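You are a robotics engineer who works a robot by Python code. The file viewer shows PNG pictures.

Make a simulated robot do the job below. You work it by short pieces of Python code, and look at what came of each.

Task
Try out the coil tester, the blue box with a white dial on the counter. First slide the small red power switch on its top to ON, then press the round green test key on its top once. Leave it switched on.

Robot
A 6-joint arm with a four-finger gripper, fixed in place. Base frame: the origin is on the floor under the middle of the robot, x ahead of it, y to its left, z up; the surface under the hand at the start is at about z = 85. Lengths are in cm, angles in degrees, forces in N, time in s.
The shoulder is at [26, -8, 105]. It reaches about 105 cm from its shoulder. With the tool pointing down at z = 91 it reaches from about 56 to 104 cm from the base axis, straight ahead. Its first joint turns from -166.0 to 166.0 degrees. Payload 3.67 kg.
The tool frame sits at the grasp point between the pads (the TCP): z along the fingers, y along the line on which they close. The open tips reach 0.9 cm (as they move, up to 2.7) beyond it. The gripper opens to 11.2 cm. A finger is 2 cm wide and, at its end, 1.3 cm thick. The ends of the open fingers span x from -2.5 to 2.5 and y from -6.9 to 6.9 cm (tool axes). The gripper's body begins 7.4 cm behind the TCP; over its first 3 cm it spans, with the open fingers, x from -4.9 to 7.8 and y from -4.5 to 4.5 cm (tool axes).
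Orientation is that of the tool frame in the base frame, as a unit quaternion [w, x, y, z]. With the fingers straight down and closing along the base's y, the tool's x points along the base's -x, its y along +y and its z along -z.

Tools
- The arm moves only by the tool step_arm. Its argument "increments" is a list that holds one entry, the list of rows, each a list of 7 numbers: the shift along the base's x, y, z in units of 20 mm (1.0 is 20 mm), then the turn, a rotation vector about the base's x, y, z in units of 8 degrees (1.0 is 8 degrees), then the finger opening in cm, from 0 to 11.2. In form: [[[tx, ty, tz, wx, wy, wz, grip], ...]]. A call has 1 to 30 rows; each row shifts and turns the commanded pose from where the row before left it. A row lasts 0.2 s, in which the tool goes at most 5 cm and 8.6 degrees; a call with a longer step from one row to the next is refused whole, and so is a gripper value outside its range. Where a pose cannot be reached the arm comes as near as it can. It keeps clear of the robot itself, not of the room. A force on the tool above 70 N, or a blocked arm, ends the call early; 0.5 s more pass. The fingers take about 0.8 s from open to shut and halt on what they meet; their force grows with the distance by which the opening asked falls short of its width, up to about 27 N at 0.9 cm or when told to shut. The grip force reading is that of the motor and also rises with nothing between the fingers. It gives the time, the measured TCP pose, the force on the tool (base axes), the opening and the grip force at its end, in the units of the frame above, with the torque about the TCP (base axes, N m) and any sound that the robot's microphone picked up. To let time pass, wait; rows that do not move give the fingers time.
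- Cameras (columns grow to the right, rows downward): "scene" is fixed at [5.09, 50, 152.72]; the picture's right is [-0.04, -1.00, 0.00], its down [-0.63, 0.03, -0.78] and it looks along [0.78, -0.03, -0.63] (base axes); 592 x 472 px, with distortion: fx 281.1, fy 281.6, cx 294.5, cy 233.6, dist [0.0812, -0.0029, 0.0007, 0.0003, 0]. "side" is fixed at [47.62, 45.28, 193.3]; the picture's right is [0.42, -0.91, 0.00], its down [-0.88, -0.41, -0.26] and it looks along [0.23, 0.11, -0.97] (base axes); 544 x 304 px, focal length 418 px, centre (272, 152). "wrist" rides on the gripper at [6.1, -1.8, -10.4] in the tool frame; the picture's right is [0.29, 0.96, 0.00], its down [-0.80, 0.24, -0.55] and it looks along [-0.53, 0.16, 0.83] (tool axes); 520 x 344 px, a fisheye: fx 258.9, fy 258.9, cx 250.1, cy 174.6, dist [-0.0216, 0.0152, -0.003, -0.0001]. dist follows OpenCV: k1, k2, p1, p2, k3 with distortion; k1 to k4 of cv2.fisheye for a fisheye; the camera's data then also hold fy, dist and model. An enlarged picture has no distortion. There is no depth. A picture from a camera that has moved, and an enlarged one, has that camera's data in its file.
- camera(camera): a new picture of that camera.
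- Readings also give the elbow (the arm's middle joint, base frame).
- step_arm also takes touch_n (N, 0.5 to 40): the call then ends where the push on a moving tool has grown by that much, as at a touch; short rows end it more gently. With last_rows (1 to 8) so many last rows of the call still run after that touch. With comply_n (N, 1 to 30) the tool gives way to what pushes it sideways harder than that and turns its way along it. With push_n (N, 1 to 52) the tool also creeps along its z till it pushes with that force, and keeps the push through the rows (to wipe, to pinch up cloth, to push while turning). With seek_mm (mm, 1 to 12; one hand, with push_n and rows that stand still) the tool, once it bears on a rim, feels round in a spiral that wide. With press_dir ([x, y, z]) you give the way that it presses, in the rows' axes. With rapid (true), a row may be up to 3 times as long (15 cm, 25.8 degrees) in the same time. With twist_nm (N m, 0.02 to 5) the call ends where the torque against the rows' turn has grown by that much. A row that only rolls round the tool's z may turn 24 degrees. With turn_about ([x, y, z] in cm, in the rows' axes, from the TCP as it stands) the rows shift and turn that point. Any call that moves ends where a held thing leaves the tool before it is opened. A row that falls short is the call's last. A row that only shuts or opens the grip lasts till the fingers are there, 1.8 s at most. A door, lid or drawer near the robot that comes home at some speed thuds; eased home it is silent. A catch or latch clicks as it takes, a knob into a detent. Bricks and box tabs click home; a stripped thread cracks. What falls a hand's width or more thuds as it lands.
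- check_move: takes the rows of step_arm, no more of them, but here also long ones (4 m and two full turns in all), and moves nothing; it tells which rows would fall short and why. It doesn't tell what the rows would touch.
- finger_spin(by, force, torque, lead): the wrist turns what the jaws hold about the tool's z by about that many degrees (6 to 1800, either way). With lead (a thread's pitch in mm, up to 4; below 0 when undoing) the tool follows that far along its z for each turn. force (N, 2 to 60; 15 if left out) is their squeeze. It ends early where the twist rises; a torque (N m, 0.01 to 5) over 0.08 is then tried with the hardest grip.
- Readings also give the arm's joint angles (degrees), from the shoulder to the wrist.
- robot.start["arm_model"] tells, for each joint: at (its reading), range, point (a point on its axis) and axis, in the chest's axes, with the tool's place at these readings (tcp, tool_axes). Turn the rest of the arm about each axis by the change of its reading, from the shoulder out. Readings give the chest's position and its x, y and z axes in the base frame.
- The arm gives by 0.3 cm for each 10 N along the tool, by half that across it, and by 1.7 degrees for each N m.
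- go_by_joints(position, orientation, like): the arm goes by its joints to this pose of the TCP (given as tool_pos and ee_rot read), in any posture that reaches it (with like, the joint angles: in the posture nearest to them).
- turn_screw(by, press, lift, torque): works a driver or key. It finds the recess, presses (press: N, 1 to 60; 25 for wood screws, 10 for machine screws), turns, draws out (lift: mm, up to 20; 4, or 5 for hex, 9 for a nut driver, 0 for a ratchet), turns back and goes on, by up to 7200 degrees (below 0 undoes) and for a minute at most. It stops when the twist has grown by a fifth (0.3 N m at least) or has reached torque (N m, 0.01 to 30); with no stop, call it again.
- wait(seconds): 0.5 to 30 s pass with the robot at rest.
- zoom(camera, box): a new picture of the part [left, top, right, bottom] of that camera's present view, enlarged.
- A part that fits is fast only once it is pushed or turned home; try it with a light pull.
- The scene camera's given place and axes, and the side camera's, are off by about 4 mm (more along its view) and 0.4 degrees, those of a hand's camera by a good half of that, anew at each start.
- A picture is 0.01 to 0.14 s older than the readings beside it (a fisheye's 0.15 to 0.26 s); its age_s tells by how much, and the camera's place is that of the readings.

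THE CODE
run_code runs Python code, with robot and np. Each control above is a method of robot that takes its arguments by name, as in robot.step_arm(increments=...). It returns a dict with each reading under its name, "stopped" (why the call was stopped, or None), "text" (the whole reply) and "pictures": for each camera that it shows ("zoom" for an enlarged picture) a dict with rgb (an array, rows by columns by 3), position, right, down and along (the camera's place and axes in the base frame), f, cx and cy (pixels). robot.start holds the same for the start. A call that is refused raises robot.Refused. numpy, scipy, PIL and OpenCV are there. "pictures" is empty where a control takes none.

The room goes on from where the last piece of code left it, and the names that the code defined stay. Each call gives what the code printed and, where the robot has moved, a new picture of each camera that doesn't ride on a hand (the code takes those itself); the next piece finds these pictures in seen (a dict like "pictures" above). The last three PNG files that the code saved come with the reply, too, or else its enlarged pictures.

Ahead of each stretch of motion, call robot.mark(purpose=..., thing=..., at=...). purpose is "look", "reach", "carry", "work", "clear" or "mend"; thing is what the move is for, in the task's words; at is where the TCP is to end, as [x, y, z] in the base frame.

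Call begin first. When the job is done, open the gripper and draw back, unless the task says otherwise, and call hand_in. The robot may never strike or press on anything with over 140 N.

Request:
begin()

```text
The code runs in /workdir/runs/start0.
time: 0.0
tool_pos: [26.27, 47.74, 122.36]
ee_rot: [0.0, -0.001, 1.0, -0.001]
wrist_force: [0.2, 0.8, -1.0]
moment: [-0.01, 0.02, 0.02]
gripper_width: 11.21
finger_force: 0.1
joint angles: [-97.0, 18.8, 0.0, 73.7, 0.0, 87.5, 96.9]
elbow: [24.18, 9.65, 143.82]
chest position: [26.04, 0.12, 104.96]
chest axes: [[1.0, 0.0, -0.001], [0.0, 1.0, -0.001], [0.001, 0.001, 1.0]]
at 0 s; pictures: scene, side
```

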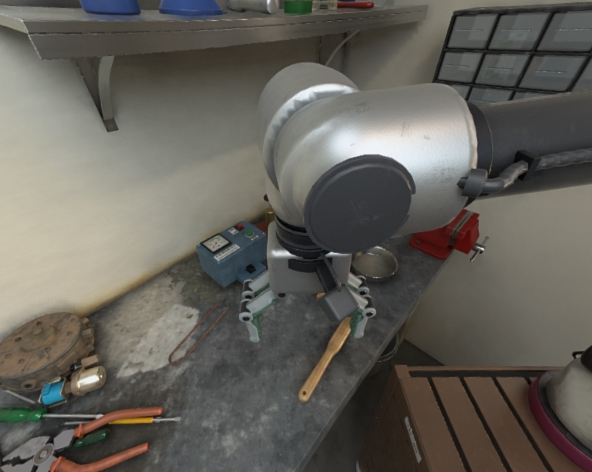

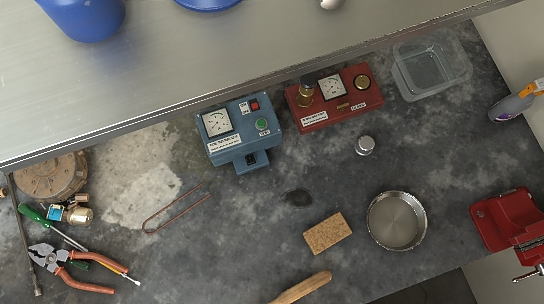

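```python
from PIL import Image
print(robot.start.keys())
print(robot.start['arm_model'])
z1=robot.zoom(camera='side',box=[185,85,295,180])
z2=robot.zoom(camera='scene',box=[185,205,285,295])
for z in (z1,z2):
    p=z['pictures']['zoom']; print({k:(v if k!='rgb' else v.shape) for k,v in p.items()}); print(z['text'])
w=robot.camera(camera='wrist')
Image.fromarray(z1['pictures']['zoom']['rgb']).save('a.png')
Image.fromarray(z2['pictures']['zoom']['rgb']).save('b.png')
Image.fromarray(w['pictures']['wrist']['rgb']).save('c.png')
print({k:(v if k!='rgb' else v.shape) for k,v in w['pictures']['wrist'].items()})
```

```text
dict_keys(['stopped', 'text', 'time', 'tool_pos', 'ee_rot', 'wrist_force', 'moment', 'gripper_width', 'finger_force', 'joint angles', 'elbow', 'chest position', 'chest axes', 'pictures', 'arm_model'])
{'at': [-97.0, 18.84, 0.0, 73.7, -0.01, 87.46, 96.89], 'range': [[-164.0, 164.0], [-84.0, 118.0], [0.0, 0.0], [2.0, 147.0], [-164.0, 164.0], [-115.0, 115.0], [-172.0, 172.0]], 'point': [[-0.09, -8.09, -14.91], [-0.1, -8.11, 0.09], [-0.62, -4.04, 12.14], [-2.27, 9.21, 38.94], [-3.76, 21.31, 42.42], [-0.03, 47.5, 41.32], [-0.02, 47.51, 34.32]], 'axis': [[0.001, 0.001, -1.0], [-0.9925, -0.1219, -0.0011], [0.0, 0.0, 0.0], [-0.9925, -0.1219, -0.0011], [-0.1217, 0.9916, -0.0434], [-0.9925, -0.1219, -0.0012], [0.0011, 0.001, -1.0]], 'slides': [False, False, False, False, False, False, False], 'tcp': [0.0, 47.53, 17.67], 'tool_axes': [[-1.0, -0.0018, -0.0011], [-0.0018, 1.0, 0.001], [0.0011, 0.001, -1.0]]}
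{'position': array([ 47.62,  45.28, 193.3 ]), 'right': array([ 0.4243, -0.9055,  0.    ]), 'down': array([-0.8754, -0.4102, -0.2557]), 'along': array([ 0.2315,  0.1085, -0.9668]), 'f': 1336.4, 'cx': 374.4, 'cy': 214.4, 'age_s': 0.127, 'rgb': (304, 544, 3)}
3.20 times; it has an f, cx and cy of its own
{'position': array([  5.09,  50.  , 152.72]), 'right': array([-0.0411, -0.9992,  0.    ]), 'down': array([-0.6275,  0.0258, -0.7782]), 'along': array([ 0.7775, -0.032 , -0.628 ]), 'f': 1495.2, 'cx': 608.8, 'cy': 151.5, 'age_s': 0.136, 'rgb': (476, 592, 3)}
5.32 times; it has an f, cx and cy of its own
{'position': array([ 20.26,  45.98, 132.63]), 'right': array([-2.905e-01,  9.569e-01, -7.000e-04]), 'down': array([0.7968, 0.2424, 0.5534]), 'along': array([ 0.5297,  0.1602, -0.8329]), 'f': 258.9, 'cx': 250.1, 'cy': 174.6, 'fy': 258.9, 'dist': array([-0.0216,  0.0152, -0.003 , -0.0001]), 'model': 'fisheye', 'age_s': 0.189, 'rgb': (344, 520, 3)}
at 0 s; pictures: a.png, b.png, c.png
```

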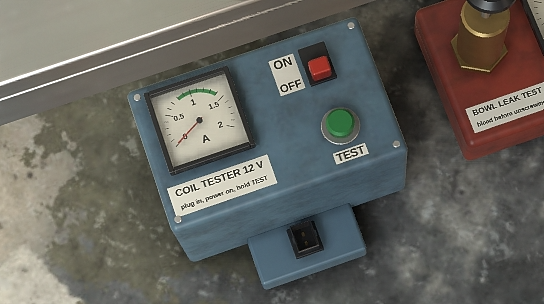

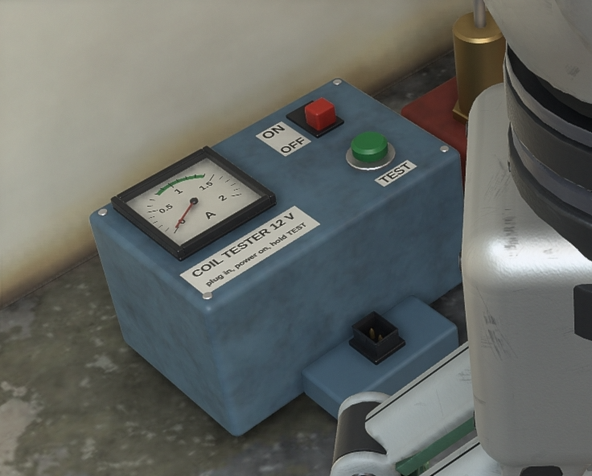

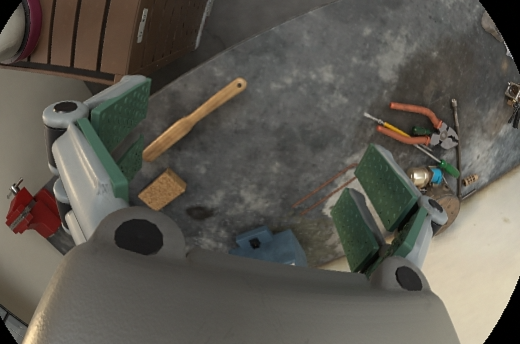

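```python
z3=robot.zoom(camera='side',box=[208,88,298,139])
z4=robot.zoom(camera='scene',box=[200,208,280,272])
P={}
P['s1']=z1['pictures']['zoom'];P['c1']=z2['pictures']['zoom']
P['s2']=z3['pictures']['zoom'];P['c2']=z4['pictures']['zoom']
for k,n in (('s2','a.png'),('c2','b.png')):
    p=P[k]; print({k:(v if k!='rgb' else v.shape) for k,v in p.items()})
    im=Image.fromarray(p['rgb']); im.resize((im.width*2,im.height*2),Image.LANCZOS).save(n)
```

```text
{'position': array([ 47.62,  45.28, 193.3 ]), 'right': array([ 0.4243, -0.9055,  0.    ]), 'down': array([-0.8754, -0.4102, -0.2557]), 'along': array([ 0.2315,  0.1085, -0.9668]), 'f': 2489.3, 'cx': 385.3, 'cy': 381.5, 'age_s': 0.127, 'rgb': (304, 544, 3)}
{'position': array([  5.09,  50.  , 152.72]), 'right': array([-0.0411, -0.9992,  0.    ]), 'down': array([-0.6275,  0.0258, -0.7782]), 'along': array([ 0.7775, -0.032 , -0.628 ]), 'f': 2099.1, 'cx': 699.7, 'cy': 190.5, 'age_s': 0.136, 'rgb': (476, 592, 3)}
at 0 s; pictures: a.png, b.png
```

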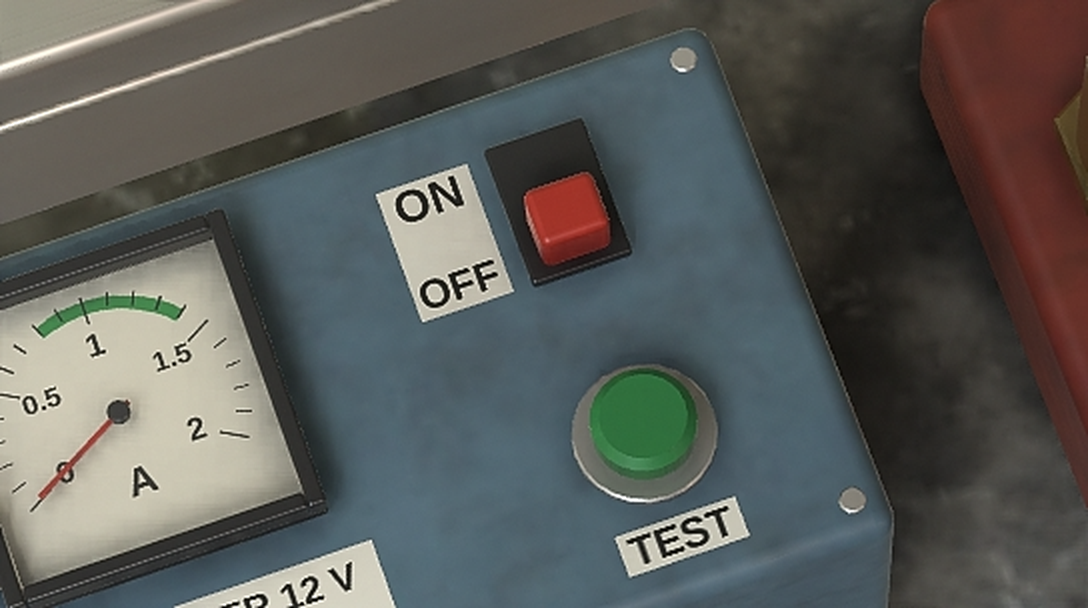

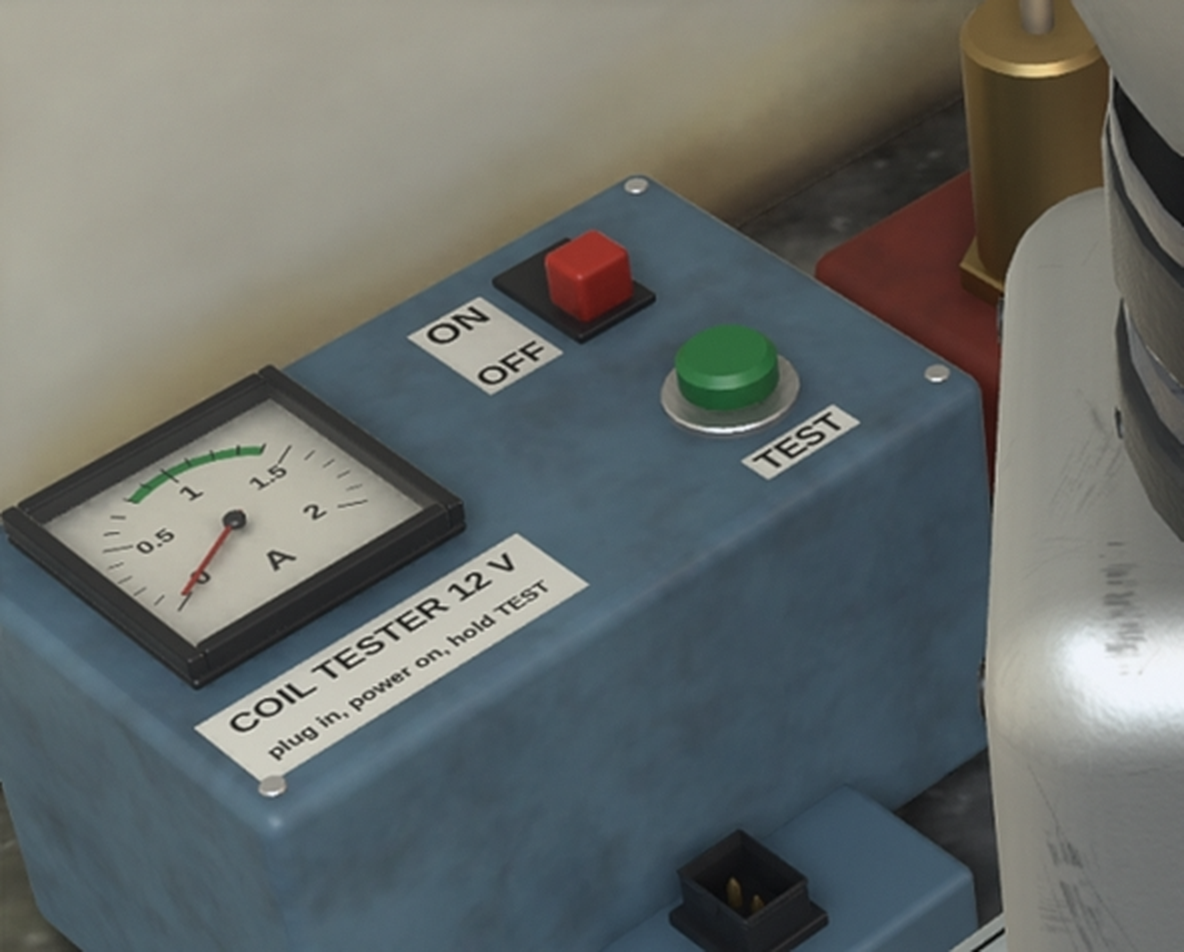

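```python
import cv2
def ray(p,u,v):
    if 'dist' in p:
        K=np.array([[p['f'],0,p['cx']],[0,p.get('fy',p['f']),p['cy']],[0,0,1.]])
        pt=np.array([[[u,v]]],float)
        if p.get('model')=='fisheye': x,y=cv2.fisheye.undistortPoints(pt,K,np.array(p['dist'],float))[0,0]
        else: x,y=cv2.undistortPoints(pt,K,np.array(p['dist'],float))[0,0]
    else: x,y=(u-p['cx'])/p['f'],(v-p['cy'])/p['f']
    d=p['right']*x+p['down']*y+p['along']
    return np.array(p['position'],float),d/np.linalg.norm(d)
def tri(*rs):
    A=0;b=0
    for o,d in rs:
        M=np.eye(3)-np.outer(d,d);A=A+M;b=b+M@o
    X=np.linalg.solve(A,b)
    return X,[np.linalg.norm(np.cross(X-o,d)) for o,d in rs]
def onz(r,z):
    o,d=r;return o+d*(z-o[2])/d[2]
np.set_printoptions(precision=2,suppress=True)
pts={'screwBR':((683,59),(636,185)),'screwFR':((852,499),(936,373)),'green':((642,411),(726,350)),'red':((565,203),(587,254)),
'plBL':((485,152),(494,282)),'plFL':((535,283),(582,337)),'plFR':((631,251),(655,295)),'plBR':((582,119),(567,239)),
'hub':((119,411),(235,518)),'lab1':((376,194),(408,338)),'lab2':((423,322),(492,393)),'lab3':((514,291),(563,352)),'lab4':((467,164),(481,298)),
't1':((615,538),(742,461)),'t2':((630,577),(768,479)),'t3':((749,535),(860,421)),'t4':((735,497),(835,405)),'ct':((372,541),(518,534))}
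X={}
for k,(a,b) in pts.items():
    X[k],e=tri(ray(P['s2'],a[0]/2-.25,a[1]/2-.25),ray(P['c2'],b[0]/2-.25,b[1]/2-.25)); print(k,X[k],np.array(e))
for k,(a,b) in {'sBL':((137,98),(102,212)),'sFL':((178,219),(207,295)),'sBR':((351,25),(337,82)),'sFR':((396,143),(444,149)),'botFL':((191,262),(237,436)),'brass':((484,10),(480,28))}.items():
    X[k],e=tri(ray(P['s1'],*a),ray(P['c1'],*b)); print(k,X[k],np.array(e))
S0=robot.start['pictures']
for k,n in (('side','a.png'),('scene','b.png')):
    im=Image.fromarray(S0[k]['rgb']); im.resize((im.width*2,im.height*2),Image.LANCZOS).save(n)
```

```text
screwBR [84.29 64.49 95.19] [0.04 0.04]
screwFR [76.92 57.18 95.28] [0.01 0.01]
green [76.46 61.66 96.43] [0.06 0.06]
red [79.84 65.01 96.58] [0.08 0.08]
plBL [80.59 67.31 95.29] [0.07 0.07]
plFL [78.36 65.08 95.4 ] [0.05 0.05]
plFR [79.87 63.6  95.36] [0.03 0.03]
plBR [82.12 65.82 95.3 ] [0.03 0.03]
hub [72.08 71.53 95.78] [0.08 0.08]
lab1 [78.82 69.   95.15] [0.07 0.07]
lab2 [76.64 66.84 95.27] [0.05 0.05]
lab3 [78.08 65.46 95.22] [0.03 0.03]
lab4 [80.24 67.58 95.11] [0.07 0.07]
t1 [74.08 61.2  95.29] [0.03 0.03]
t2 [73.45 60.58 95.3 ] [0.01 0.01]
t3 [75.3  58.75 95.3 ] [0.01 0.01]
t4 [75.94 59.35 95.25] [0.03 0.03]
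ct [71.89 65.69 95.29] [0.04 0.04]
sBL [71.72 76.84 95.37] [0.07 0.07]
sFL [64.42 69.51 95.49] [0.04 0.04]
sBR [84.36 64.49 95.1 ] [0.04 0.04]
sFR [76.97 57.18 95.2 ] [0.01 0.01]
botFL [63.39 69.4  85.03] [0.08 0.08]
brass [89.87 55.4  95.35] [0.12 0.12]
at 0 s; pictures: a.png, b.png
```

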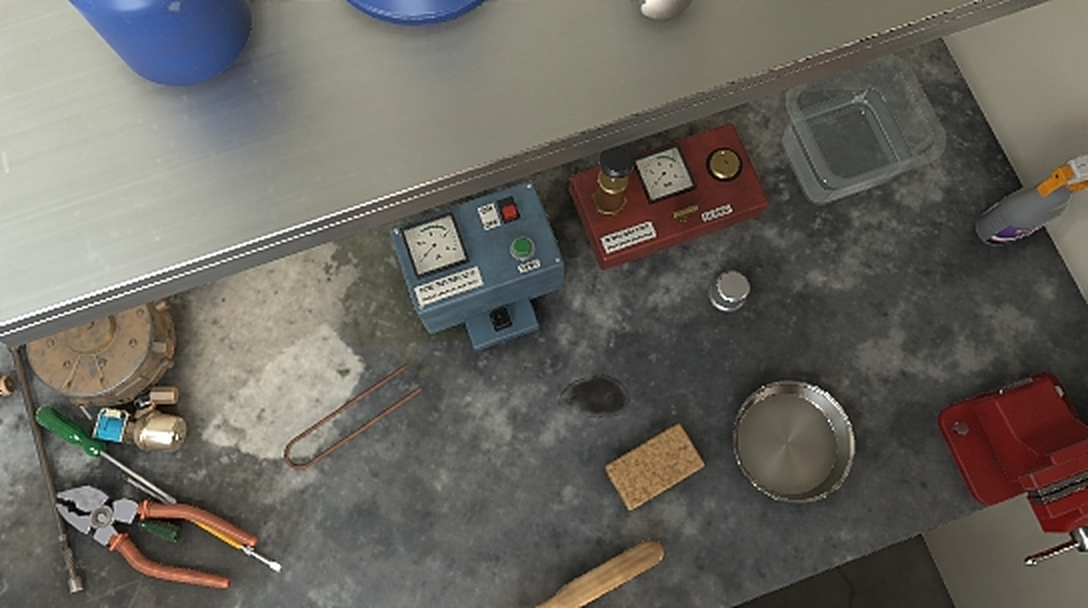

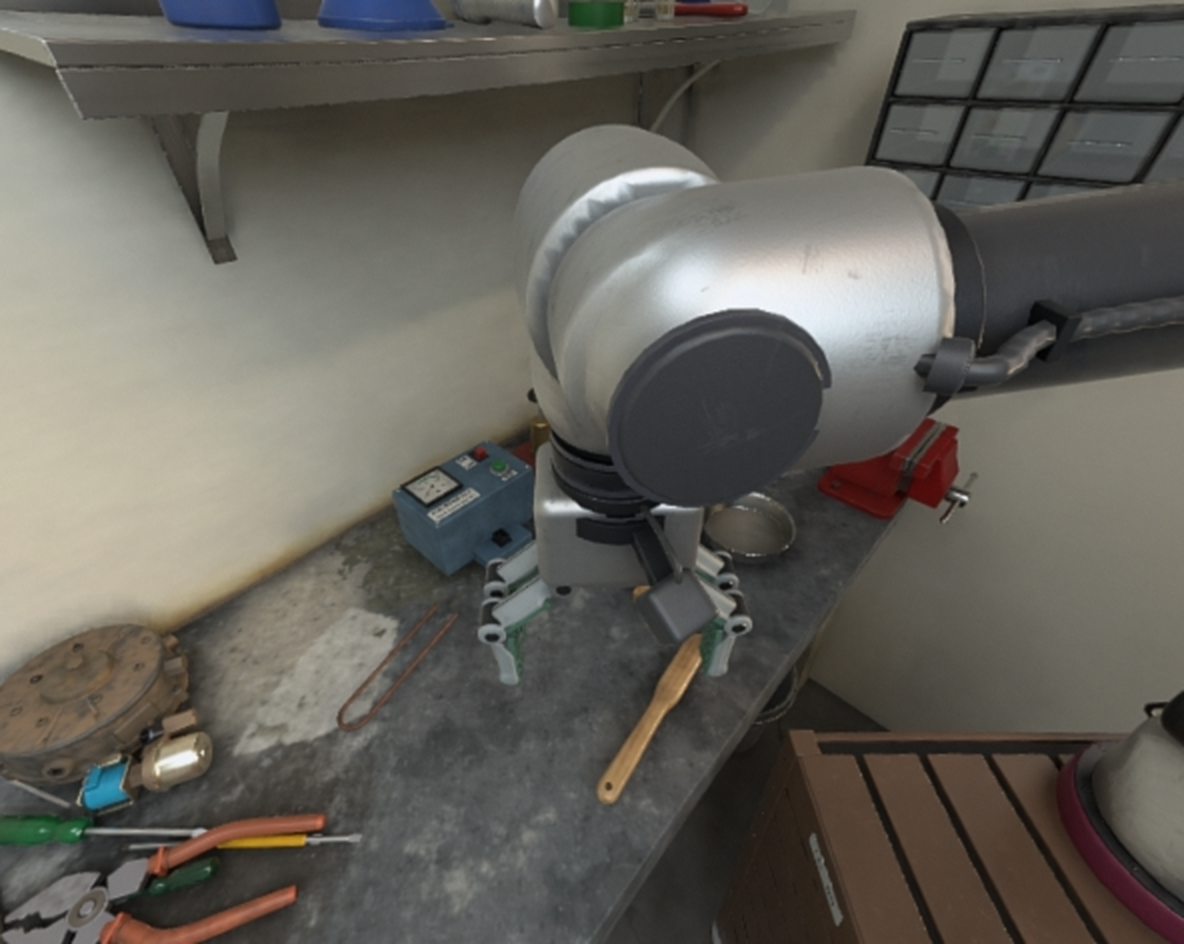

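```python
from scipy.spatial.transform import Rotation as Rot, Slerp
U=np.array([1,1,0])/2**.5; Rr=np.array([1,-1,0])/2**.5; Z=np.array([0,0,1.])
def Rtool(t):
    t=np.radians(t); z=U*np.sin(t)-Z*np.cos(t); y=-Rr; x=np.cross(y,z)
    return Rot.from_matrix(np.c_[x,y,z])
def q2R(q): return Rot.from_quat([q[1],q[2],q[3],q[0]])
p0=np.array(robot.start['tool_pos']);R0=q2R(robot.start['ee_rot'])
for t in (35,40,45,50):
    Rt=Rtool(t); corner=Rt.apply([2.5,0,2.7])
    tgt=X['red']+U*0.5-Z*0.6-corner
    rv=(Rt*R0.inv()).as_rotvec(degrees=True)
    r=robot.check_move(increments=[[list((tgt-p0)/2)+list(rv/8)+[0]]])
    print(t,tgt,rv,r['text'])
# shelf edge
a=ray(S0['side'],272,78.5)
for uv in ((40,59),(150,52),(28,34),(150,29)):
    o,d=ray(S0['scene'],*uv)
    A=np.array([[d@U,-a[1]@U],[d[2],-a[1][2]]]);s=np.linalg.solve(A,[(a[0]-o)@U,a[0][2]-o[2]])
    q=o+d*s[0];print('shelf',q,q@U)
print('wall',onz(ray(S0['scene'],140,284),85)@U)
za=robot.zoom(camera='scene',box=[225,255,385,355])
zb=robot.zoom(camera='wrist',box=[300,120,470,290])
zc=robot.zoom(camera='wrist',box=[30,60,200,240])
for z,n in ((za,'a.png'),(zb,'b.png'),(zc,'c.png')):
    im=Image.fromarray(z['pictures']['zoom']['rgb']); im.resize((im.width*2,im.height*2),Image.LANCZOS).save(n)
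```

```text
35 [80.55 65.72 99.62] [ 13.87 -33.1   43.49] every row is in reach
40 [80.32 65.49 99.65] [ 15.84 -37.83  43.05] every row is in reach
45 [80.1  65.27 99.65] [ 17.8  -42.55  42.55] every row is in reach
50 [79.87 65.04 99.63] [ 19.76 -47.27  41.99] every row is in reach
shelf [ 44.79  76.79 146.61] 85.97253395986466
shelf [ 53.48  68.08 146.64] 85.96024751255212
shelf [ 44.05  76.16 148.84] 85.00119002615001
shelf [ 52.99  67.03 149.15] 84.87006587225426
wall 114.09434518808011
at 0 s; pictures: scene, side, a.png, b.png, c.png
```

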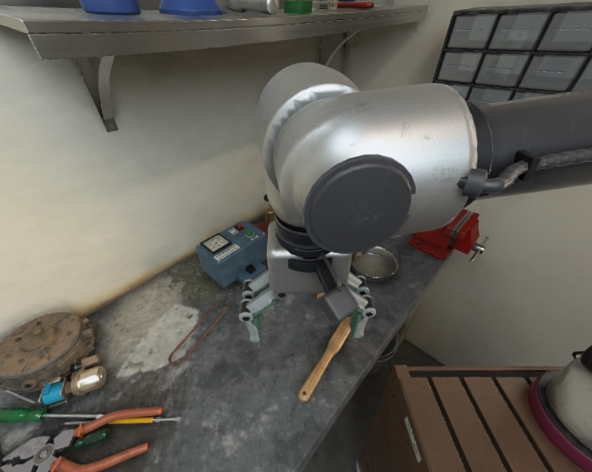

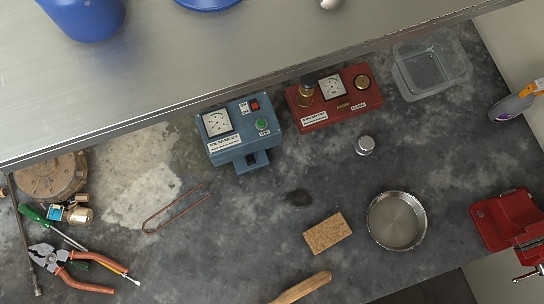

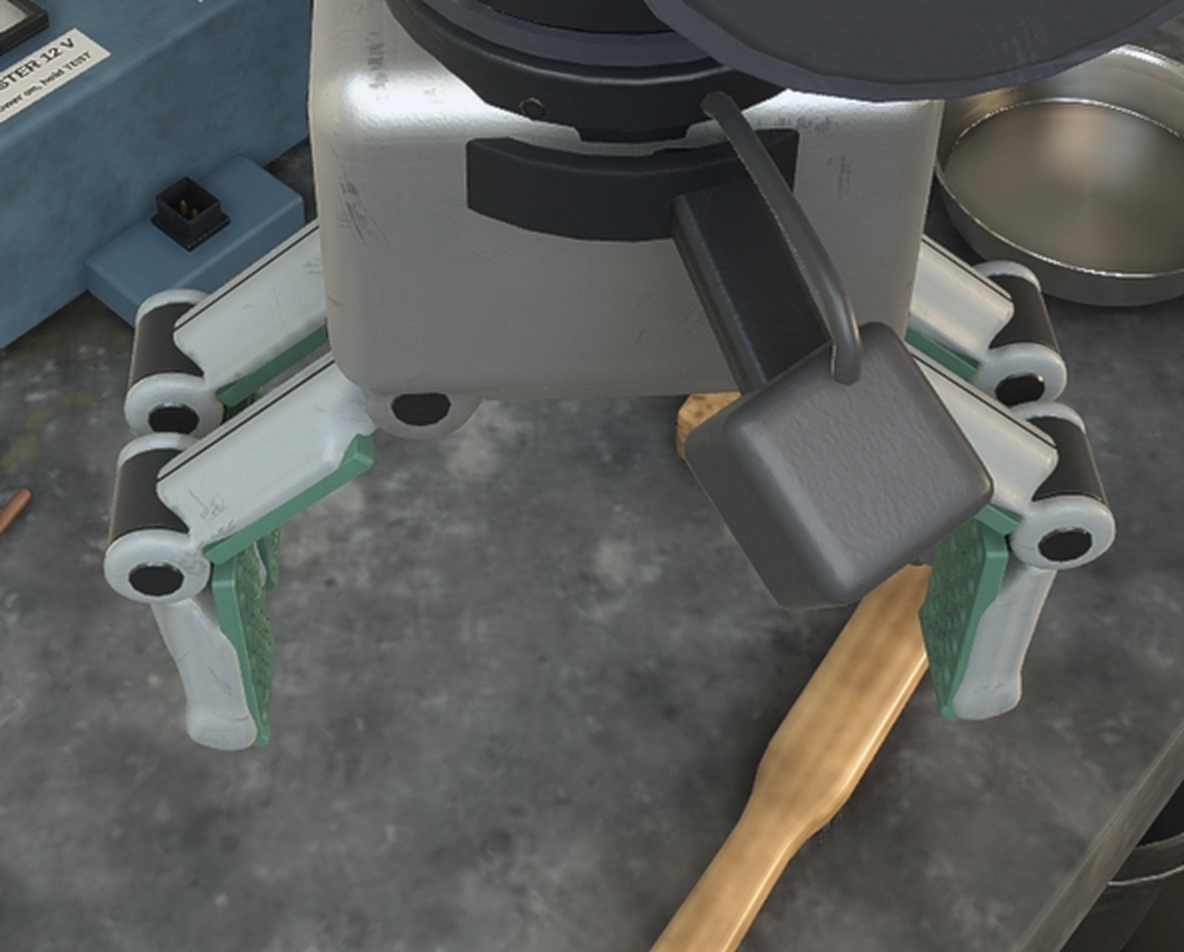

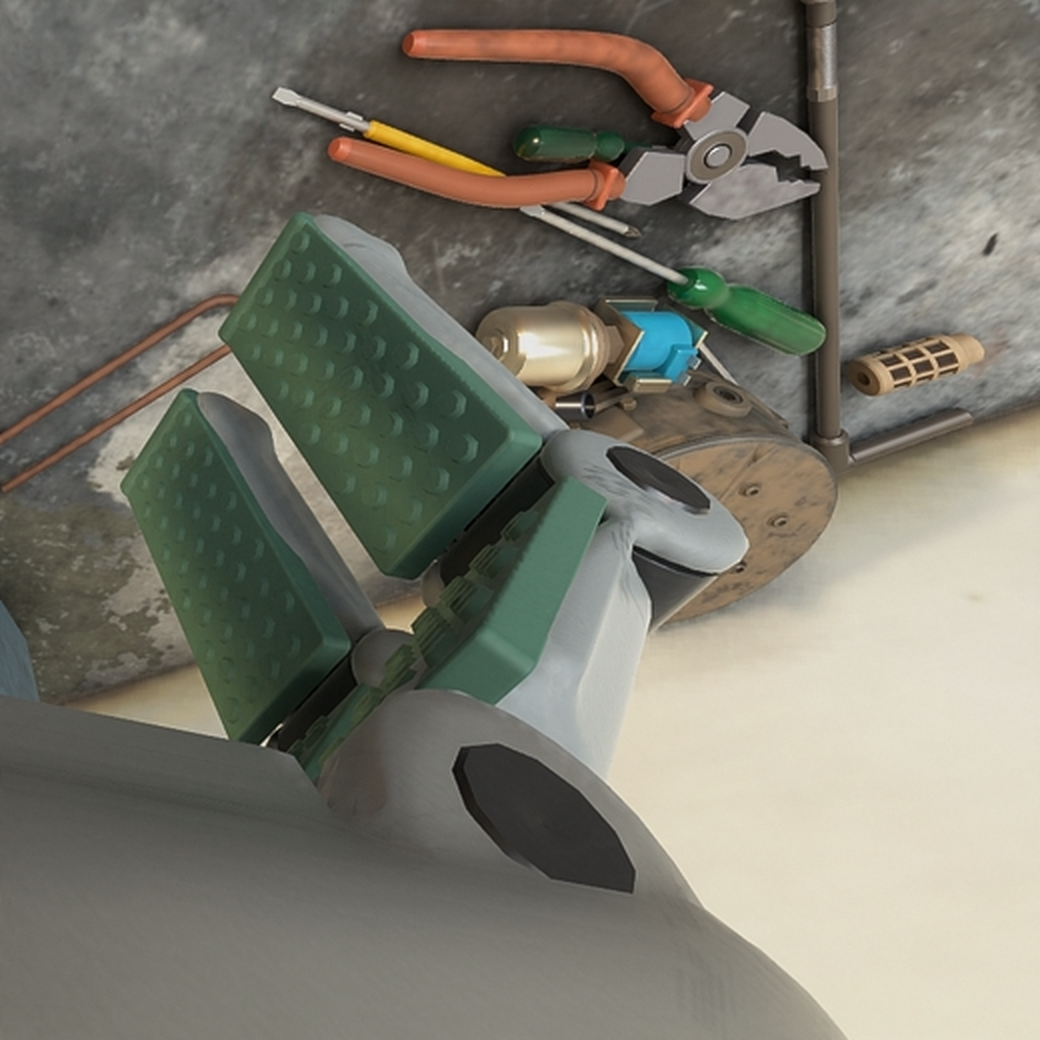

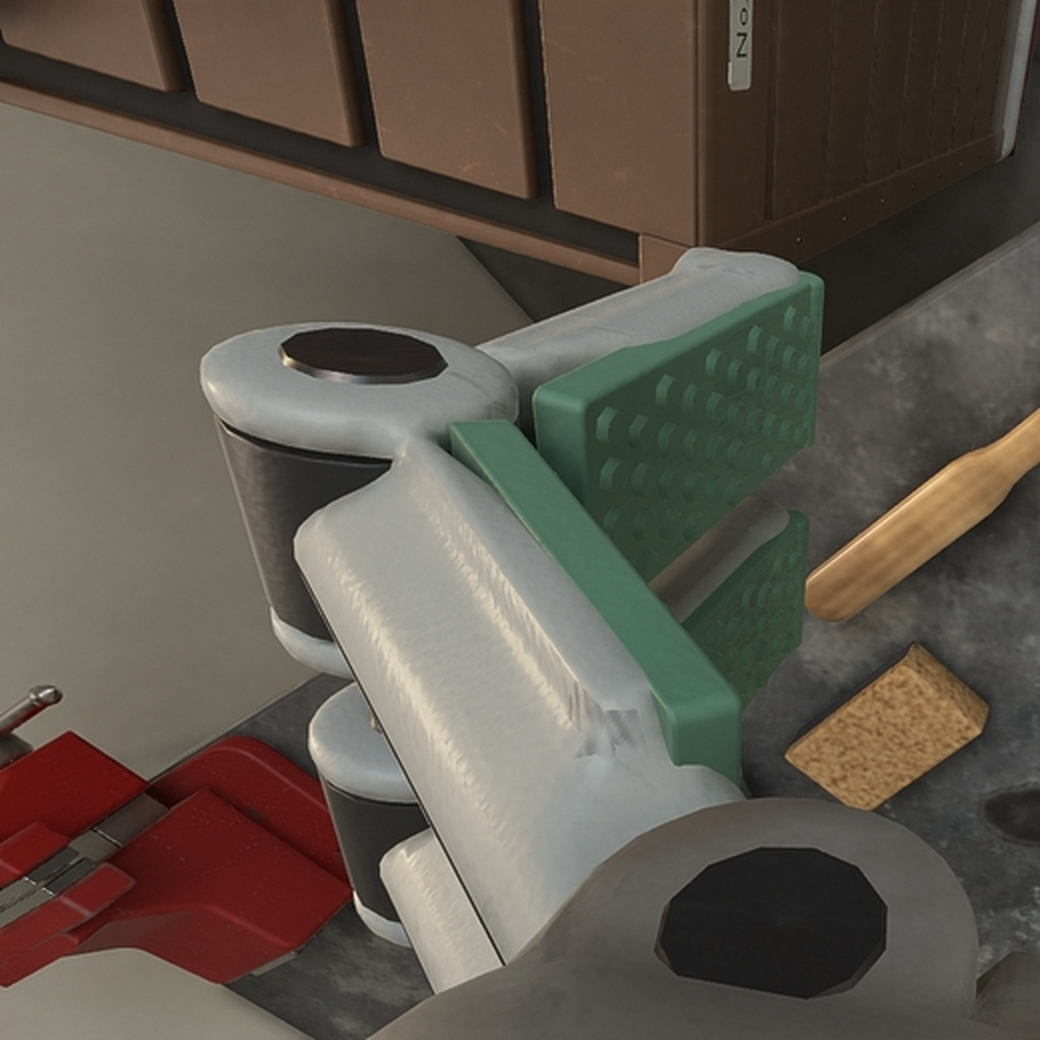

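```python
Rt=Rtool(45); corner=Rt.apply([2.5,0,2.7])
cmd={'p':p0.copy(),'R':R0}
def rows_to(p,R=None,n=10,g=0,ease=True):
    R=R or cmd['R']
    s=np.linspace(0,1,n+1)
    if ease: s=s*s*(3-2*s)
    rv=(R*cmd['R'].inv()).as_rotvec(degrees=True); d=p-cmd['p']
    return [[*(d*k/2),*(rv*k/8),g] for k in np.diff(s)]
def save(p,n,k=2):
    im=Image.fromarray(p['rgb']); im.resize((im.width*k,im.height*k),Image.LANCZOS).save(n)
hov=X['red']-U*3.4+Z*2.6-corner
rows=rows_to(hov,Rt,n=22)
print(hov,robot.check_move(increments=[rows])['text'])
robot.mark(purpose='reach',thing='red power switch',at=[float(v) for v in hov])
r=robot.step_arm(increments=[rows]); cmd.update(p=hov,R=Rt)
print(r['text'])
w=robot.camera(camera='wrist'); P['w1']=w['pictures']['wrist']; save(P['w1'],'a.png')
P['s3']=robot.zoom(camera='side',box=[208,88,298,139])['pictures']['zoom']; save(P['s3'],'b.png')
P['c3']=robot.zoom(camera='scene',box=[200,188,290,260])['pictures']['zoom']; save(P['c3'],'c.png')
```

```text
[ 77.34  62.51 102.85] every row is in reach
time: 5.7
tool_pos: [77.18, 62.35, 102.9]
ee_rot: [0.353, -0.355, 0.853, 0.148]
wrist_force: [0.0, 1.0, 0.0]
moment: [-0.02, 0.01, -0.04]
gripper_width: 0.0
finger_force: 21.8
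joint angles: [-60.8, 46.3, 0.0, 72.9, -33.7, 19.9, 43.3]
elbow: [42.48, 21.19, 131.35]
joints allow a turn about the tool's z of: [130.0, -210.0]
chest position: [26.21, 0.13, 104.78]
chest axes: [[1.0, 0.0, -0.0015], [0.0, 1.0, -0.0014], [0.0015, 0.0014, 1.0]]
at 6 s; pictures: scene, side, a.png, b.png, c.png
```

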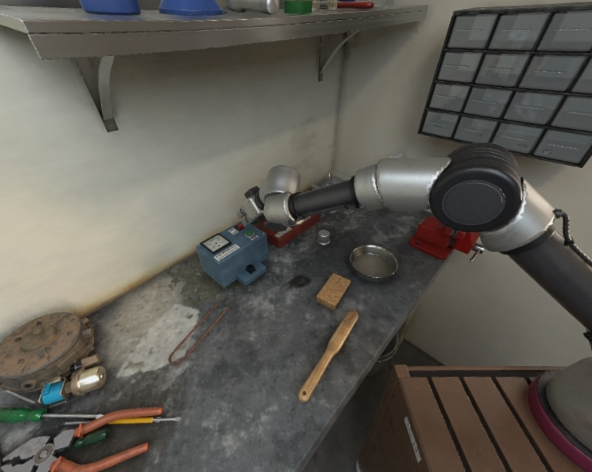

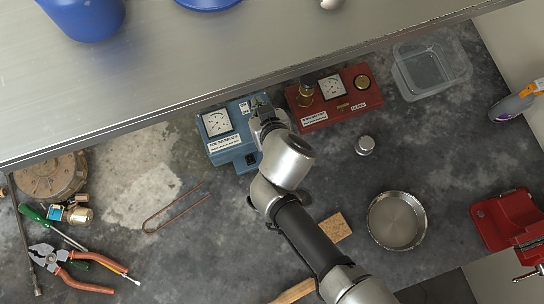

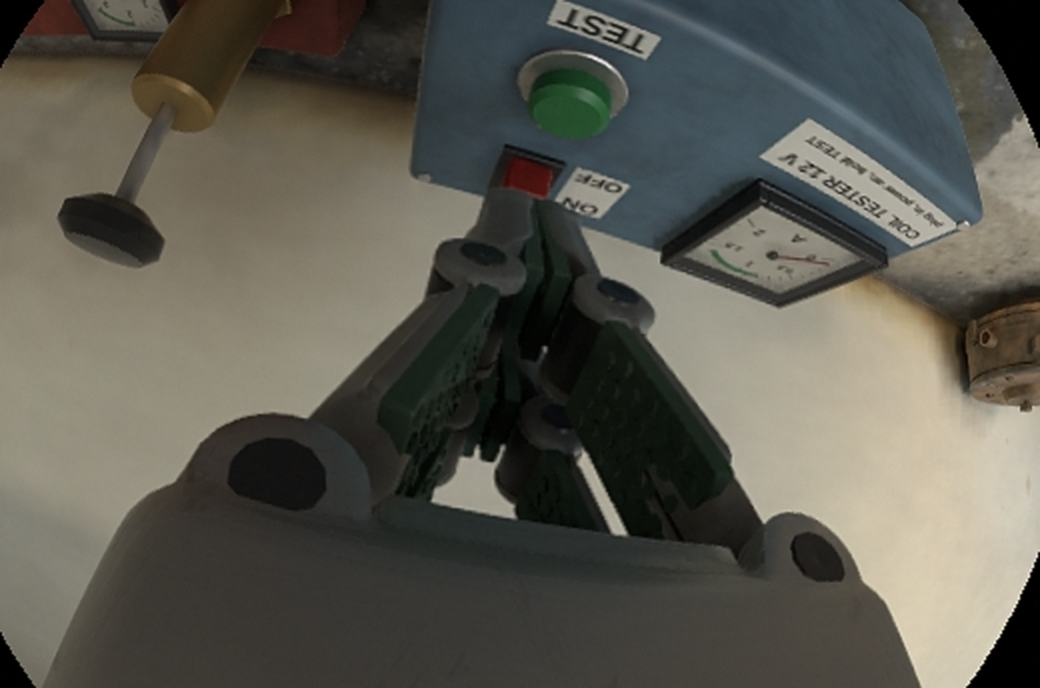

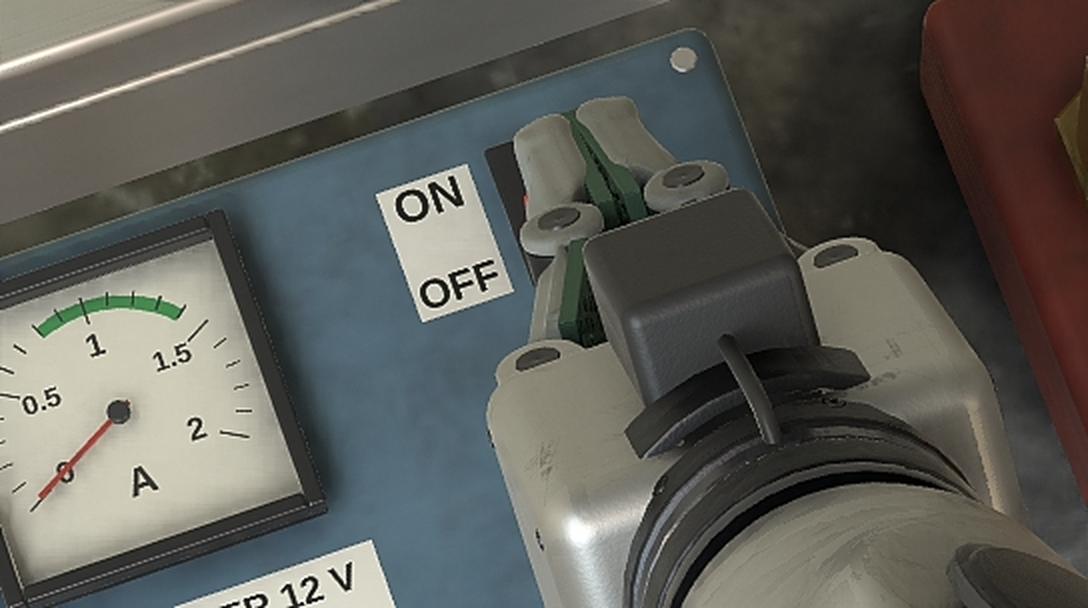

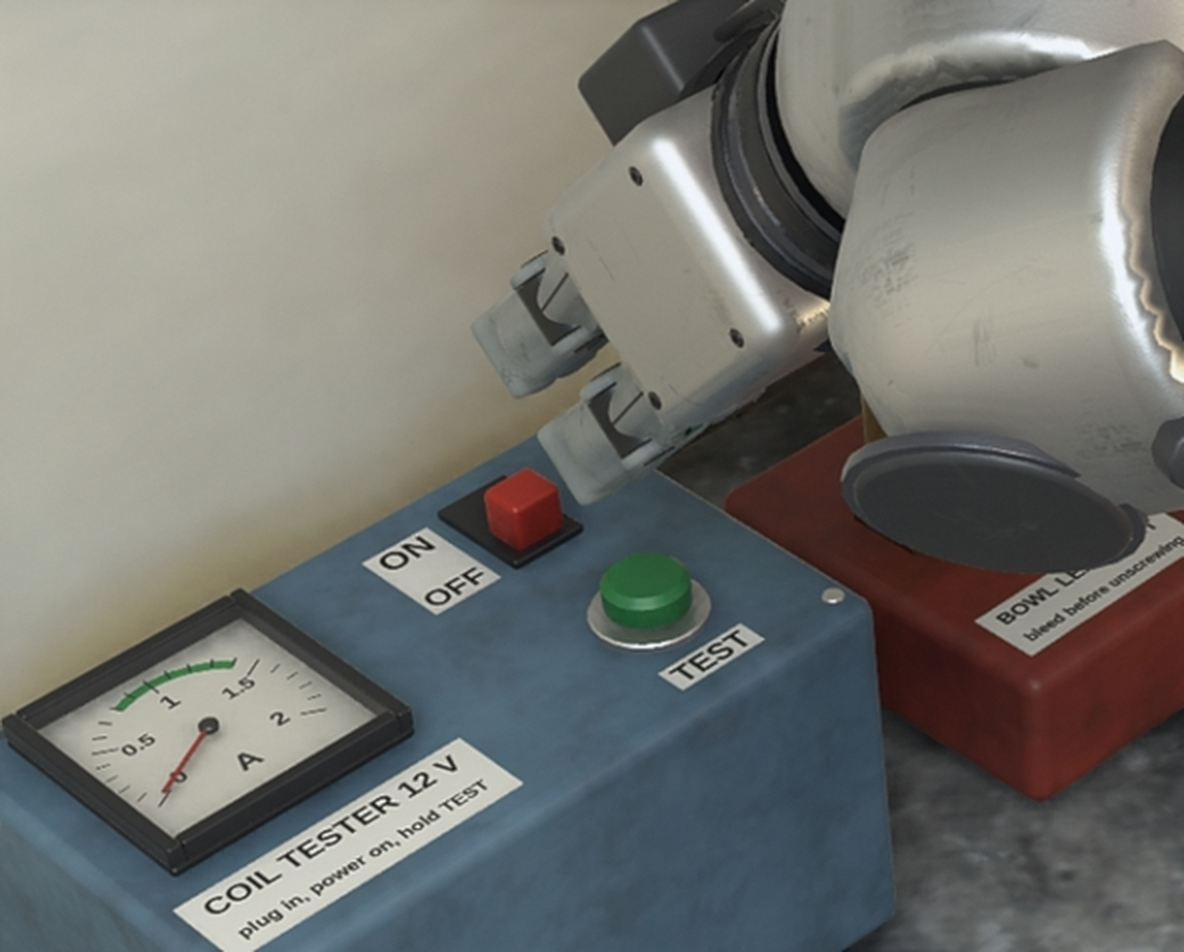

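```python
pm=np.array(r['tool_pos']);Rm=q2R(r['ee_rot'])
def uvz(p): return np.array([p@U,p@Rr,p[2]])
def proj(p,Q):
    d=Q-p['position'];c=np.array([d@p['right'],d@p['down'],d@p['along']])
    return np.array([p['cx']+p['f']*c[0]/c[2],p['cy']+p['f']*c[1]/c[2]])
for k,(a,b) in {'upLtip':((516,136),(472,326)),'knuckle':((560,218),(530,262))}.items():
    q,e=tri(ray(P['s3'],a[0]/2-.25,a[1]/2-.25),ray(P['c3'],b[0]/2-.25,b[1]/2-.25)); print(k,uvz(q),np.array(e),Rm.inv().apply(q-pm))
P['w2']=robot.zoom(camera='wrist',box=[200,0,345,145])['pictures']['zoom']; save(P['w2'],'a.png')
print({k:(v if k!='rgb' else v.shape) for k,v in P['w2'].items()})
for k in X: print(k,uvz(X[k]),proj(P['w2'],X[k])*2+.5)
for zz in (1.5,2,2.4,2.7):
    print(zz,proj(P['w2'],pm+Rm.apply([2.5,0,zz]))*2+.5,[proj(P['c3'],pm+Rm.apply([xx,1.0,zz]))*2+.5 for xx in (2.5,.5,-.5,-2.5)],proj(P['s3'],pm+Rm.apply([-2.5,0,zz]))*2+.5)
```

```text
upLtip [101.94   9.51 102.25] [0.05 0.05] [-1.86  0.96  2.78]
knuckle [ 98.87   9.4  105.5 ] [0.04 0.04] [-1.98  1.09 -1.69]
{'position': array([ 70.21,  52.96, 106.04]), 'right': array([-0.82,  0.53, -0.2 ]), 'down': array([-0.05,  0.29,  0.96]), 'along': array([ 0.57,  0.8 , -0.21]), 'f': 699.9, 'cx': 178.9, 'cy': 600.5, 'age_s': 0.162, 'rgb': (520, 520, 3)}
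screwBR [105.21  14.    95.19] [122.94 646.26]
screwFR [94.82 13.96 95.28] [ 193.96 -191.51]
green [97.67 10.47 96.43] [516.85 421.3 ]
red [102.43  10.49  96.58] [390.11 706.84]
plBL [104.58   9.39  95.29] [447.99 727.87]
plFL [101.43   9.4   95.4 ] [517.07 603.07]
plFR [101.45  11.5   95.36] [346.27 544.95]
plBR [104.61  11.53  95.3 ] [300.08 683.6 ]
hub [101.55   0.39  95.78] [1165.96  849.41]
lab1 [104.52   6.94  95.15] [613.62 767.04]
lab2 [101.46   6.93  95.27] [709.51 657.85]
lab3 [101.49   8.92  95.22] [555.36 605.25]
lab4 [104.53   8.96  95.11] [480.6  723.66]
t1 [95.66  9.1  95.29] [785.52 176.51]
t2 [94.77  9.1  95.3 ] [846.75  71.05]
t3 [94.79 11.7  95.3 ] [508.98 -64.32]
t4 [95.66 11.73 95.25] [471.41  49.08]
ct [97.29  4.38 95.29] [1148.35  502.41]
sBL [105.05  -3.62  95.37] [1218.3   987.75]
sFL [94.7  -3.6  95.49] [2167.93  621.09]
sBR [105.25  14.04  95.1 ] [121.32 641.98]
sFR [94.86 13.99 95.2 ] [ 191.79 -195.38]
botFL [93.89 -4.25 85.03] [2259.41 -334.55]
brass [102.72  24.37  95.35] [-801.94  248.06]
1.5 [429.   799.65] [array([586.74, 467.93]), array([541.31, 395.35]), array([518.54, 358.97]), array([472.89, 286.03])] [569.72 115.21]
2 [426.68 781.88] [array([578.71, 473.86]), array([533.48, 401.63]), array([510.81, 365.42]), array([465.36, 292.83])] [564.3  106.19]
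2.4 [424.94 768.49] [array([572.35, 478.57]), array([527.27, 406.61]), array([504.68, 370.55]), array([459.39, 298.23])] [560.    99.04]
2.7 [423.69 758.9 ] [array([567.6 , 482.08]), array([522.65, 410.33]), array([500.11, 374.36]), array([454.94, 302.25])] [556.8  93.7]
at 6 s; pictures: a.png
```

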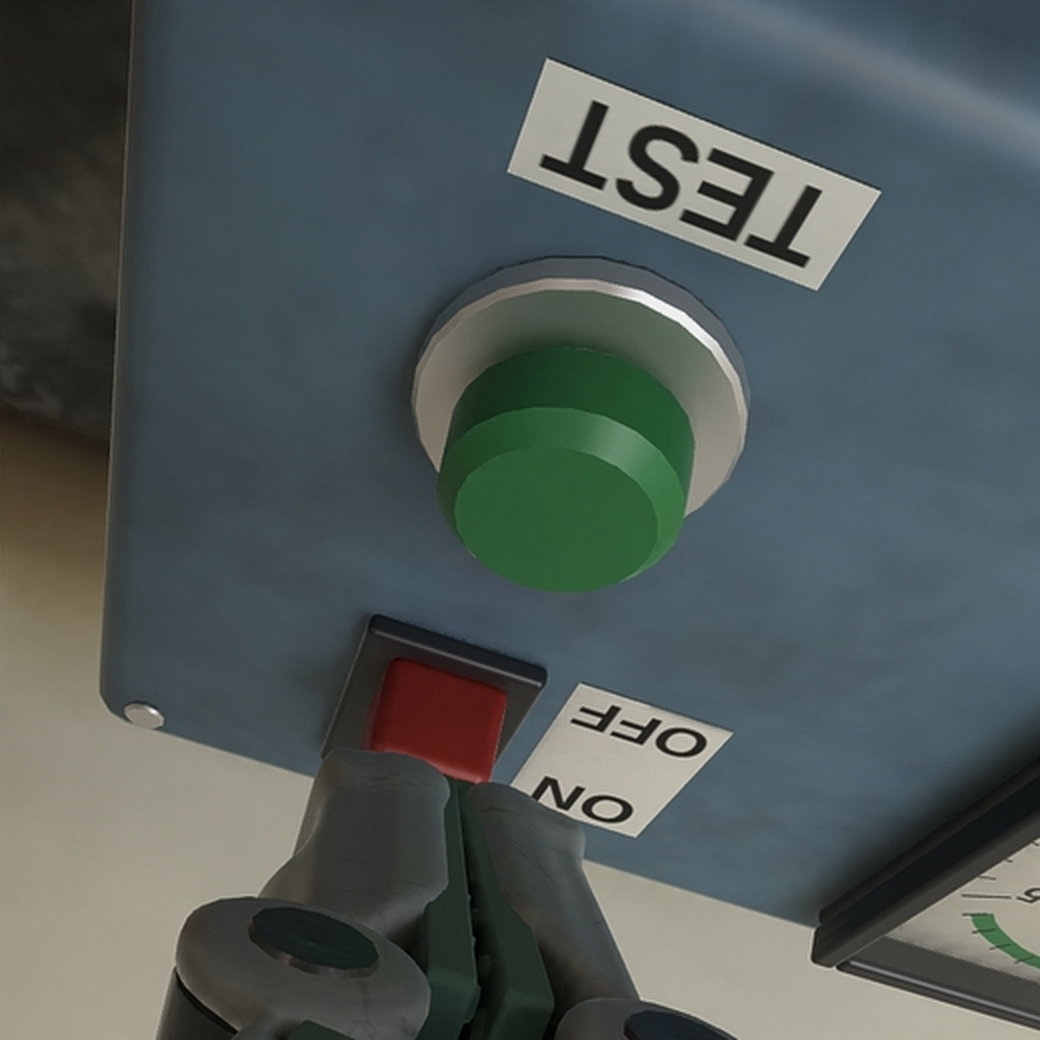

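```python
from scipy.optimize import least_squares
obs={'screwBR':(144,715),'green':(556,518),'plFL':(545,682),'plFR':(371,626),'lab1':(635,838),'lab2':(734,733),'lab3':(581,683),'t1':(818,291),'t2':(882,191),'t3':(547,57),'t4':(507,171)}
obs1={'hub':(773,256),'sFL':(964,225),'ct':(760,157)}
def adj(p,x):
    q=dict(p);Rq=Rot.from_rotvec(x[3:],degrees=True)
    q['position']=p['position']+x[:3]
    for k in('right','down','along'): q[k]=Rq.apply(p[k])
    return q
def res(x):
    o=[]
    for pp,ob,wt in ((P['w2'],obs,1),(P['w1'],obs1,.5)):
        q=adj(pp,x)
        for k,a in ob.items():
            oo,d=ray(q,a[0]/2-.25,a[1]/2-.25); o+=list(np.cross(X[k]-oo,d)/0.04*wt)
    return np.r_[o,x[3:]/0.5]
f=least_squares(res,np.zeros(6)); print(f.x,uvz(f.x[:3]),np.abs(f.fun).max())
wq=adj(P['w2'],f.x)
for k,(a,b) in {'lowLtip':((578,826),(583,504)),'lowL2':((565,815),(587,503))}.items():
    q,e=tri(ray(wq,a[0]/2-.25,a[1]/2-.25),ray(P['c3'],b[0]/2-.25,b[1]/2-.25)); print(k,uvz(q),np.array(e),Rm.inv().apply(q-pm))
for z in (98.6,98.8,99.0): print(uvz(onz(ray(wq,230,390),z)))
print('model corner',uvz(pm+Rm.apply([2.5,0,2.7])), 'upper mid',uvz(onz(ray(P['s3'],570/2,111/2),102.25)),uvz(pm+Rm.apply([-2.5,0,2.7])))
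print('knob base front',uvz(onz(ray(wq,396/2,657/2),95.38)),uvz(onz(ray(wq,506/2,692/2),95.38)))
print('key top',uvz(tri(ray(wq,556/2,520/2),ray(P['s2'],321,205.5))[0]))
```

```text
[ 0.31 -0.37 -0.62 -0.42  0.57 -0.19] [-0.04  0.49 -0.62] 1.388803556655005
lowLtip [98.34  9.5  98.84] [0.03 0.03] [3.1  0.98 2.65]
lowL2 [98.37  9.64 98.76] [0.02 0.02] [3.14 0.84 2.72]
[98.63 10.62 98.6 ]
[98.29 10.68 98.8 ]
[97.95 10.74 99.  ]
model corner [98.8  10.48 99.22] upper mid [102.1   10.65 102.25] [102.34  10.47 102.76]
knob base front [101.86  11.1   95.38] [101.87   9.7   95.38]
key top [97.7  10.42 96.39]
at 6 s; pictures: none, as the robot has not moved
```

```python
def L(v): return [round(float(a),2) for a in v]
pre=cmd['p']+U*2.05-Rr*0.22-Z*2.95
robot.mark(purpose='reach',thing='red power switch',at=L(pre))
r=robot.step_arm(increments=[rows_to(pre,n=6)],touch_n=5); print(r['text'])
if not r['stopped']:
    cmd['p']=pre
    end=pre+U*2.2
    robot.mark(purpose='work',thing='red power switch',at=L(end))
    r=robot.step_arm(increments=[rows_to(end,n=10,ease=False)],touch_n=9); print(r['text'])
    if not r['stopped']: cmd['p']=end
print(uvz(np.array(r['tool_pos'])-pm))
P['w3']=robot.zoom(camera='wrist',box=[200,0,345,145])['pictures']['zoom']; save(P['w3'],'a.png')
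P['c4']=robot.zoom(camera='scene',box=[200,208,280,272])['pictures']['zoom']; save(P['c4'],'b.png')
```

```text
time: 7.6
tool_pos: [78.45, 64.05, 100.27]
ee_rot: [0.354, -0.356, 0.852, 0.148]
wrist_force: [0.1, -0.9, 4.6]
moment: [0.01, -0.03, 0.01]
gripper_width: 0.0
finger_force: 19.8
joint angles: [-60.5, 50.9, 0.0, 68.2, -33.3, 19.8, 42.6]
elbow: [43.29, 23.03, 128.54]
joints allow a turn about the tool's z of: [130.0, -210.0]
chest position: [26.19, 0.11, 104.79]
chest axes: [[1.0, 0.0, -0.0014], [0.0, 1.0, -0.0013], [0.0014, 0.0013, 1.0]]
time: 9.8
tool_pos: [79.25, 64.84, 100.28]
ee_rot: [0.354, -0.356, 0.852, 0.148]
wrist_force: [-0.8, -1.8, 2.2]
moment: [-0.01, 0.0, 0.01]
gripper_width: 0.0
finger_force: 19.7
joint angles: [-60.4, 53.1, 0.0, 63.4, -29.6, 22.0, 38.7]
elbow: [43.94, 23.78, 126.98]
joints allow a turn about the tool's z of: [130.0, -210.0]
chest position: [26.2, 0.12, 104.79]
chest axes: [[1.0, 0.0, -0.0014], [0.0, 1.0, -0.0013], [0.0014, 0.0013, 1.0]]
stopped in row 8: the force on the tool changed by as much as was asked; the commanded pose now lies on the row's line, as far along as the tool got
[ 3.22 -0.3  -2.62]
at 10 s; pictures: scene, side, a.png, b.png
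```

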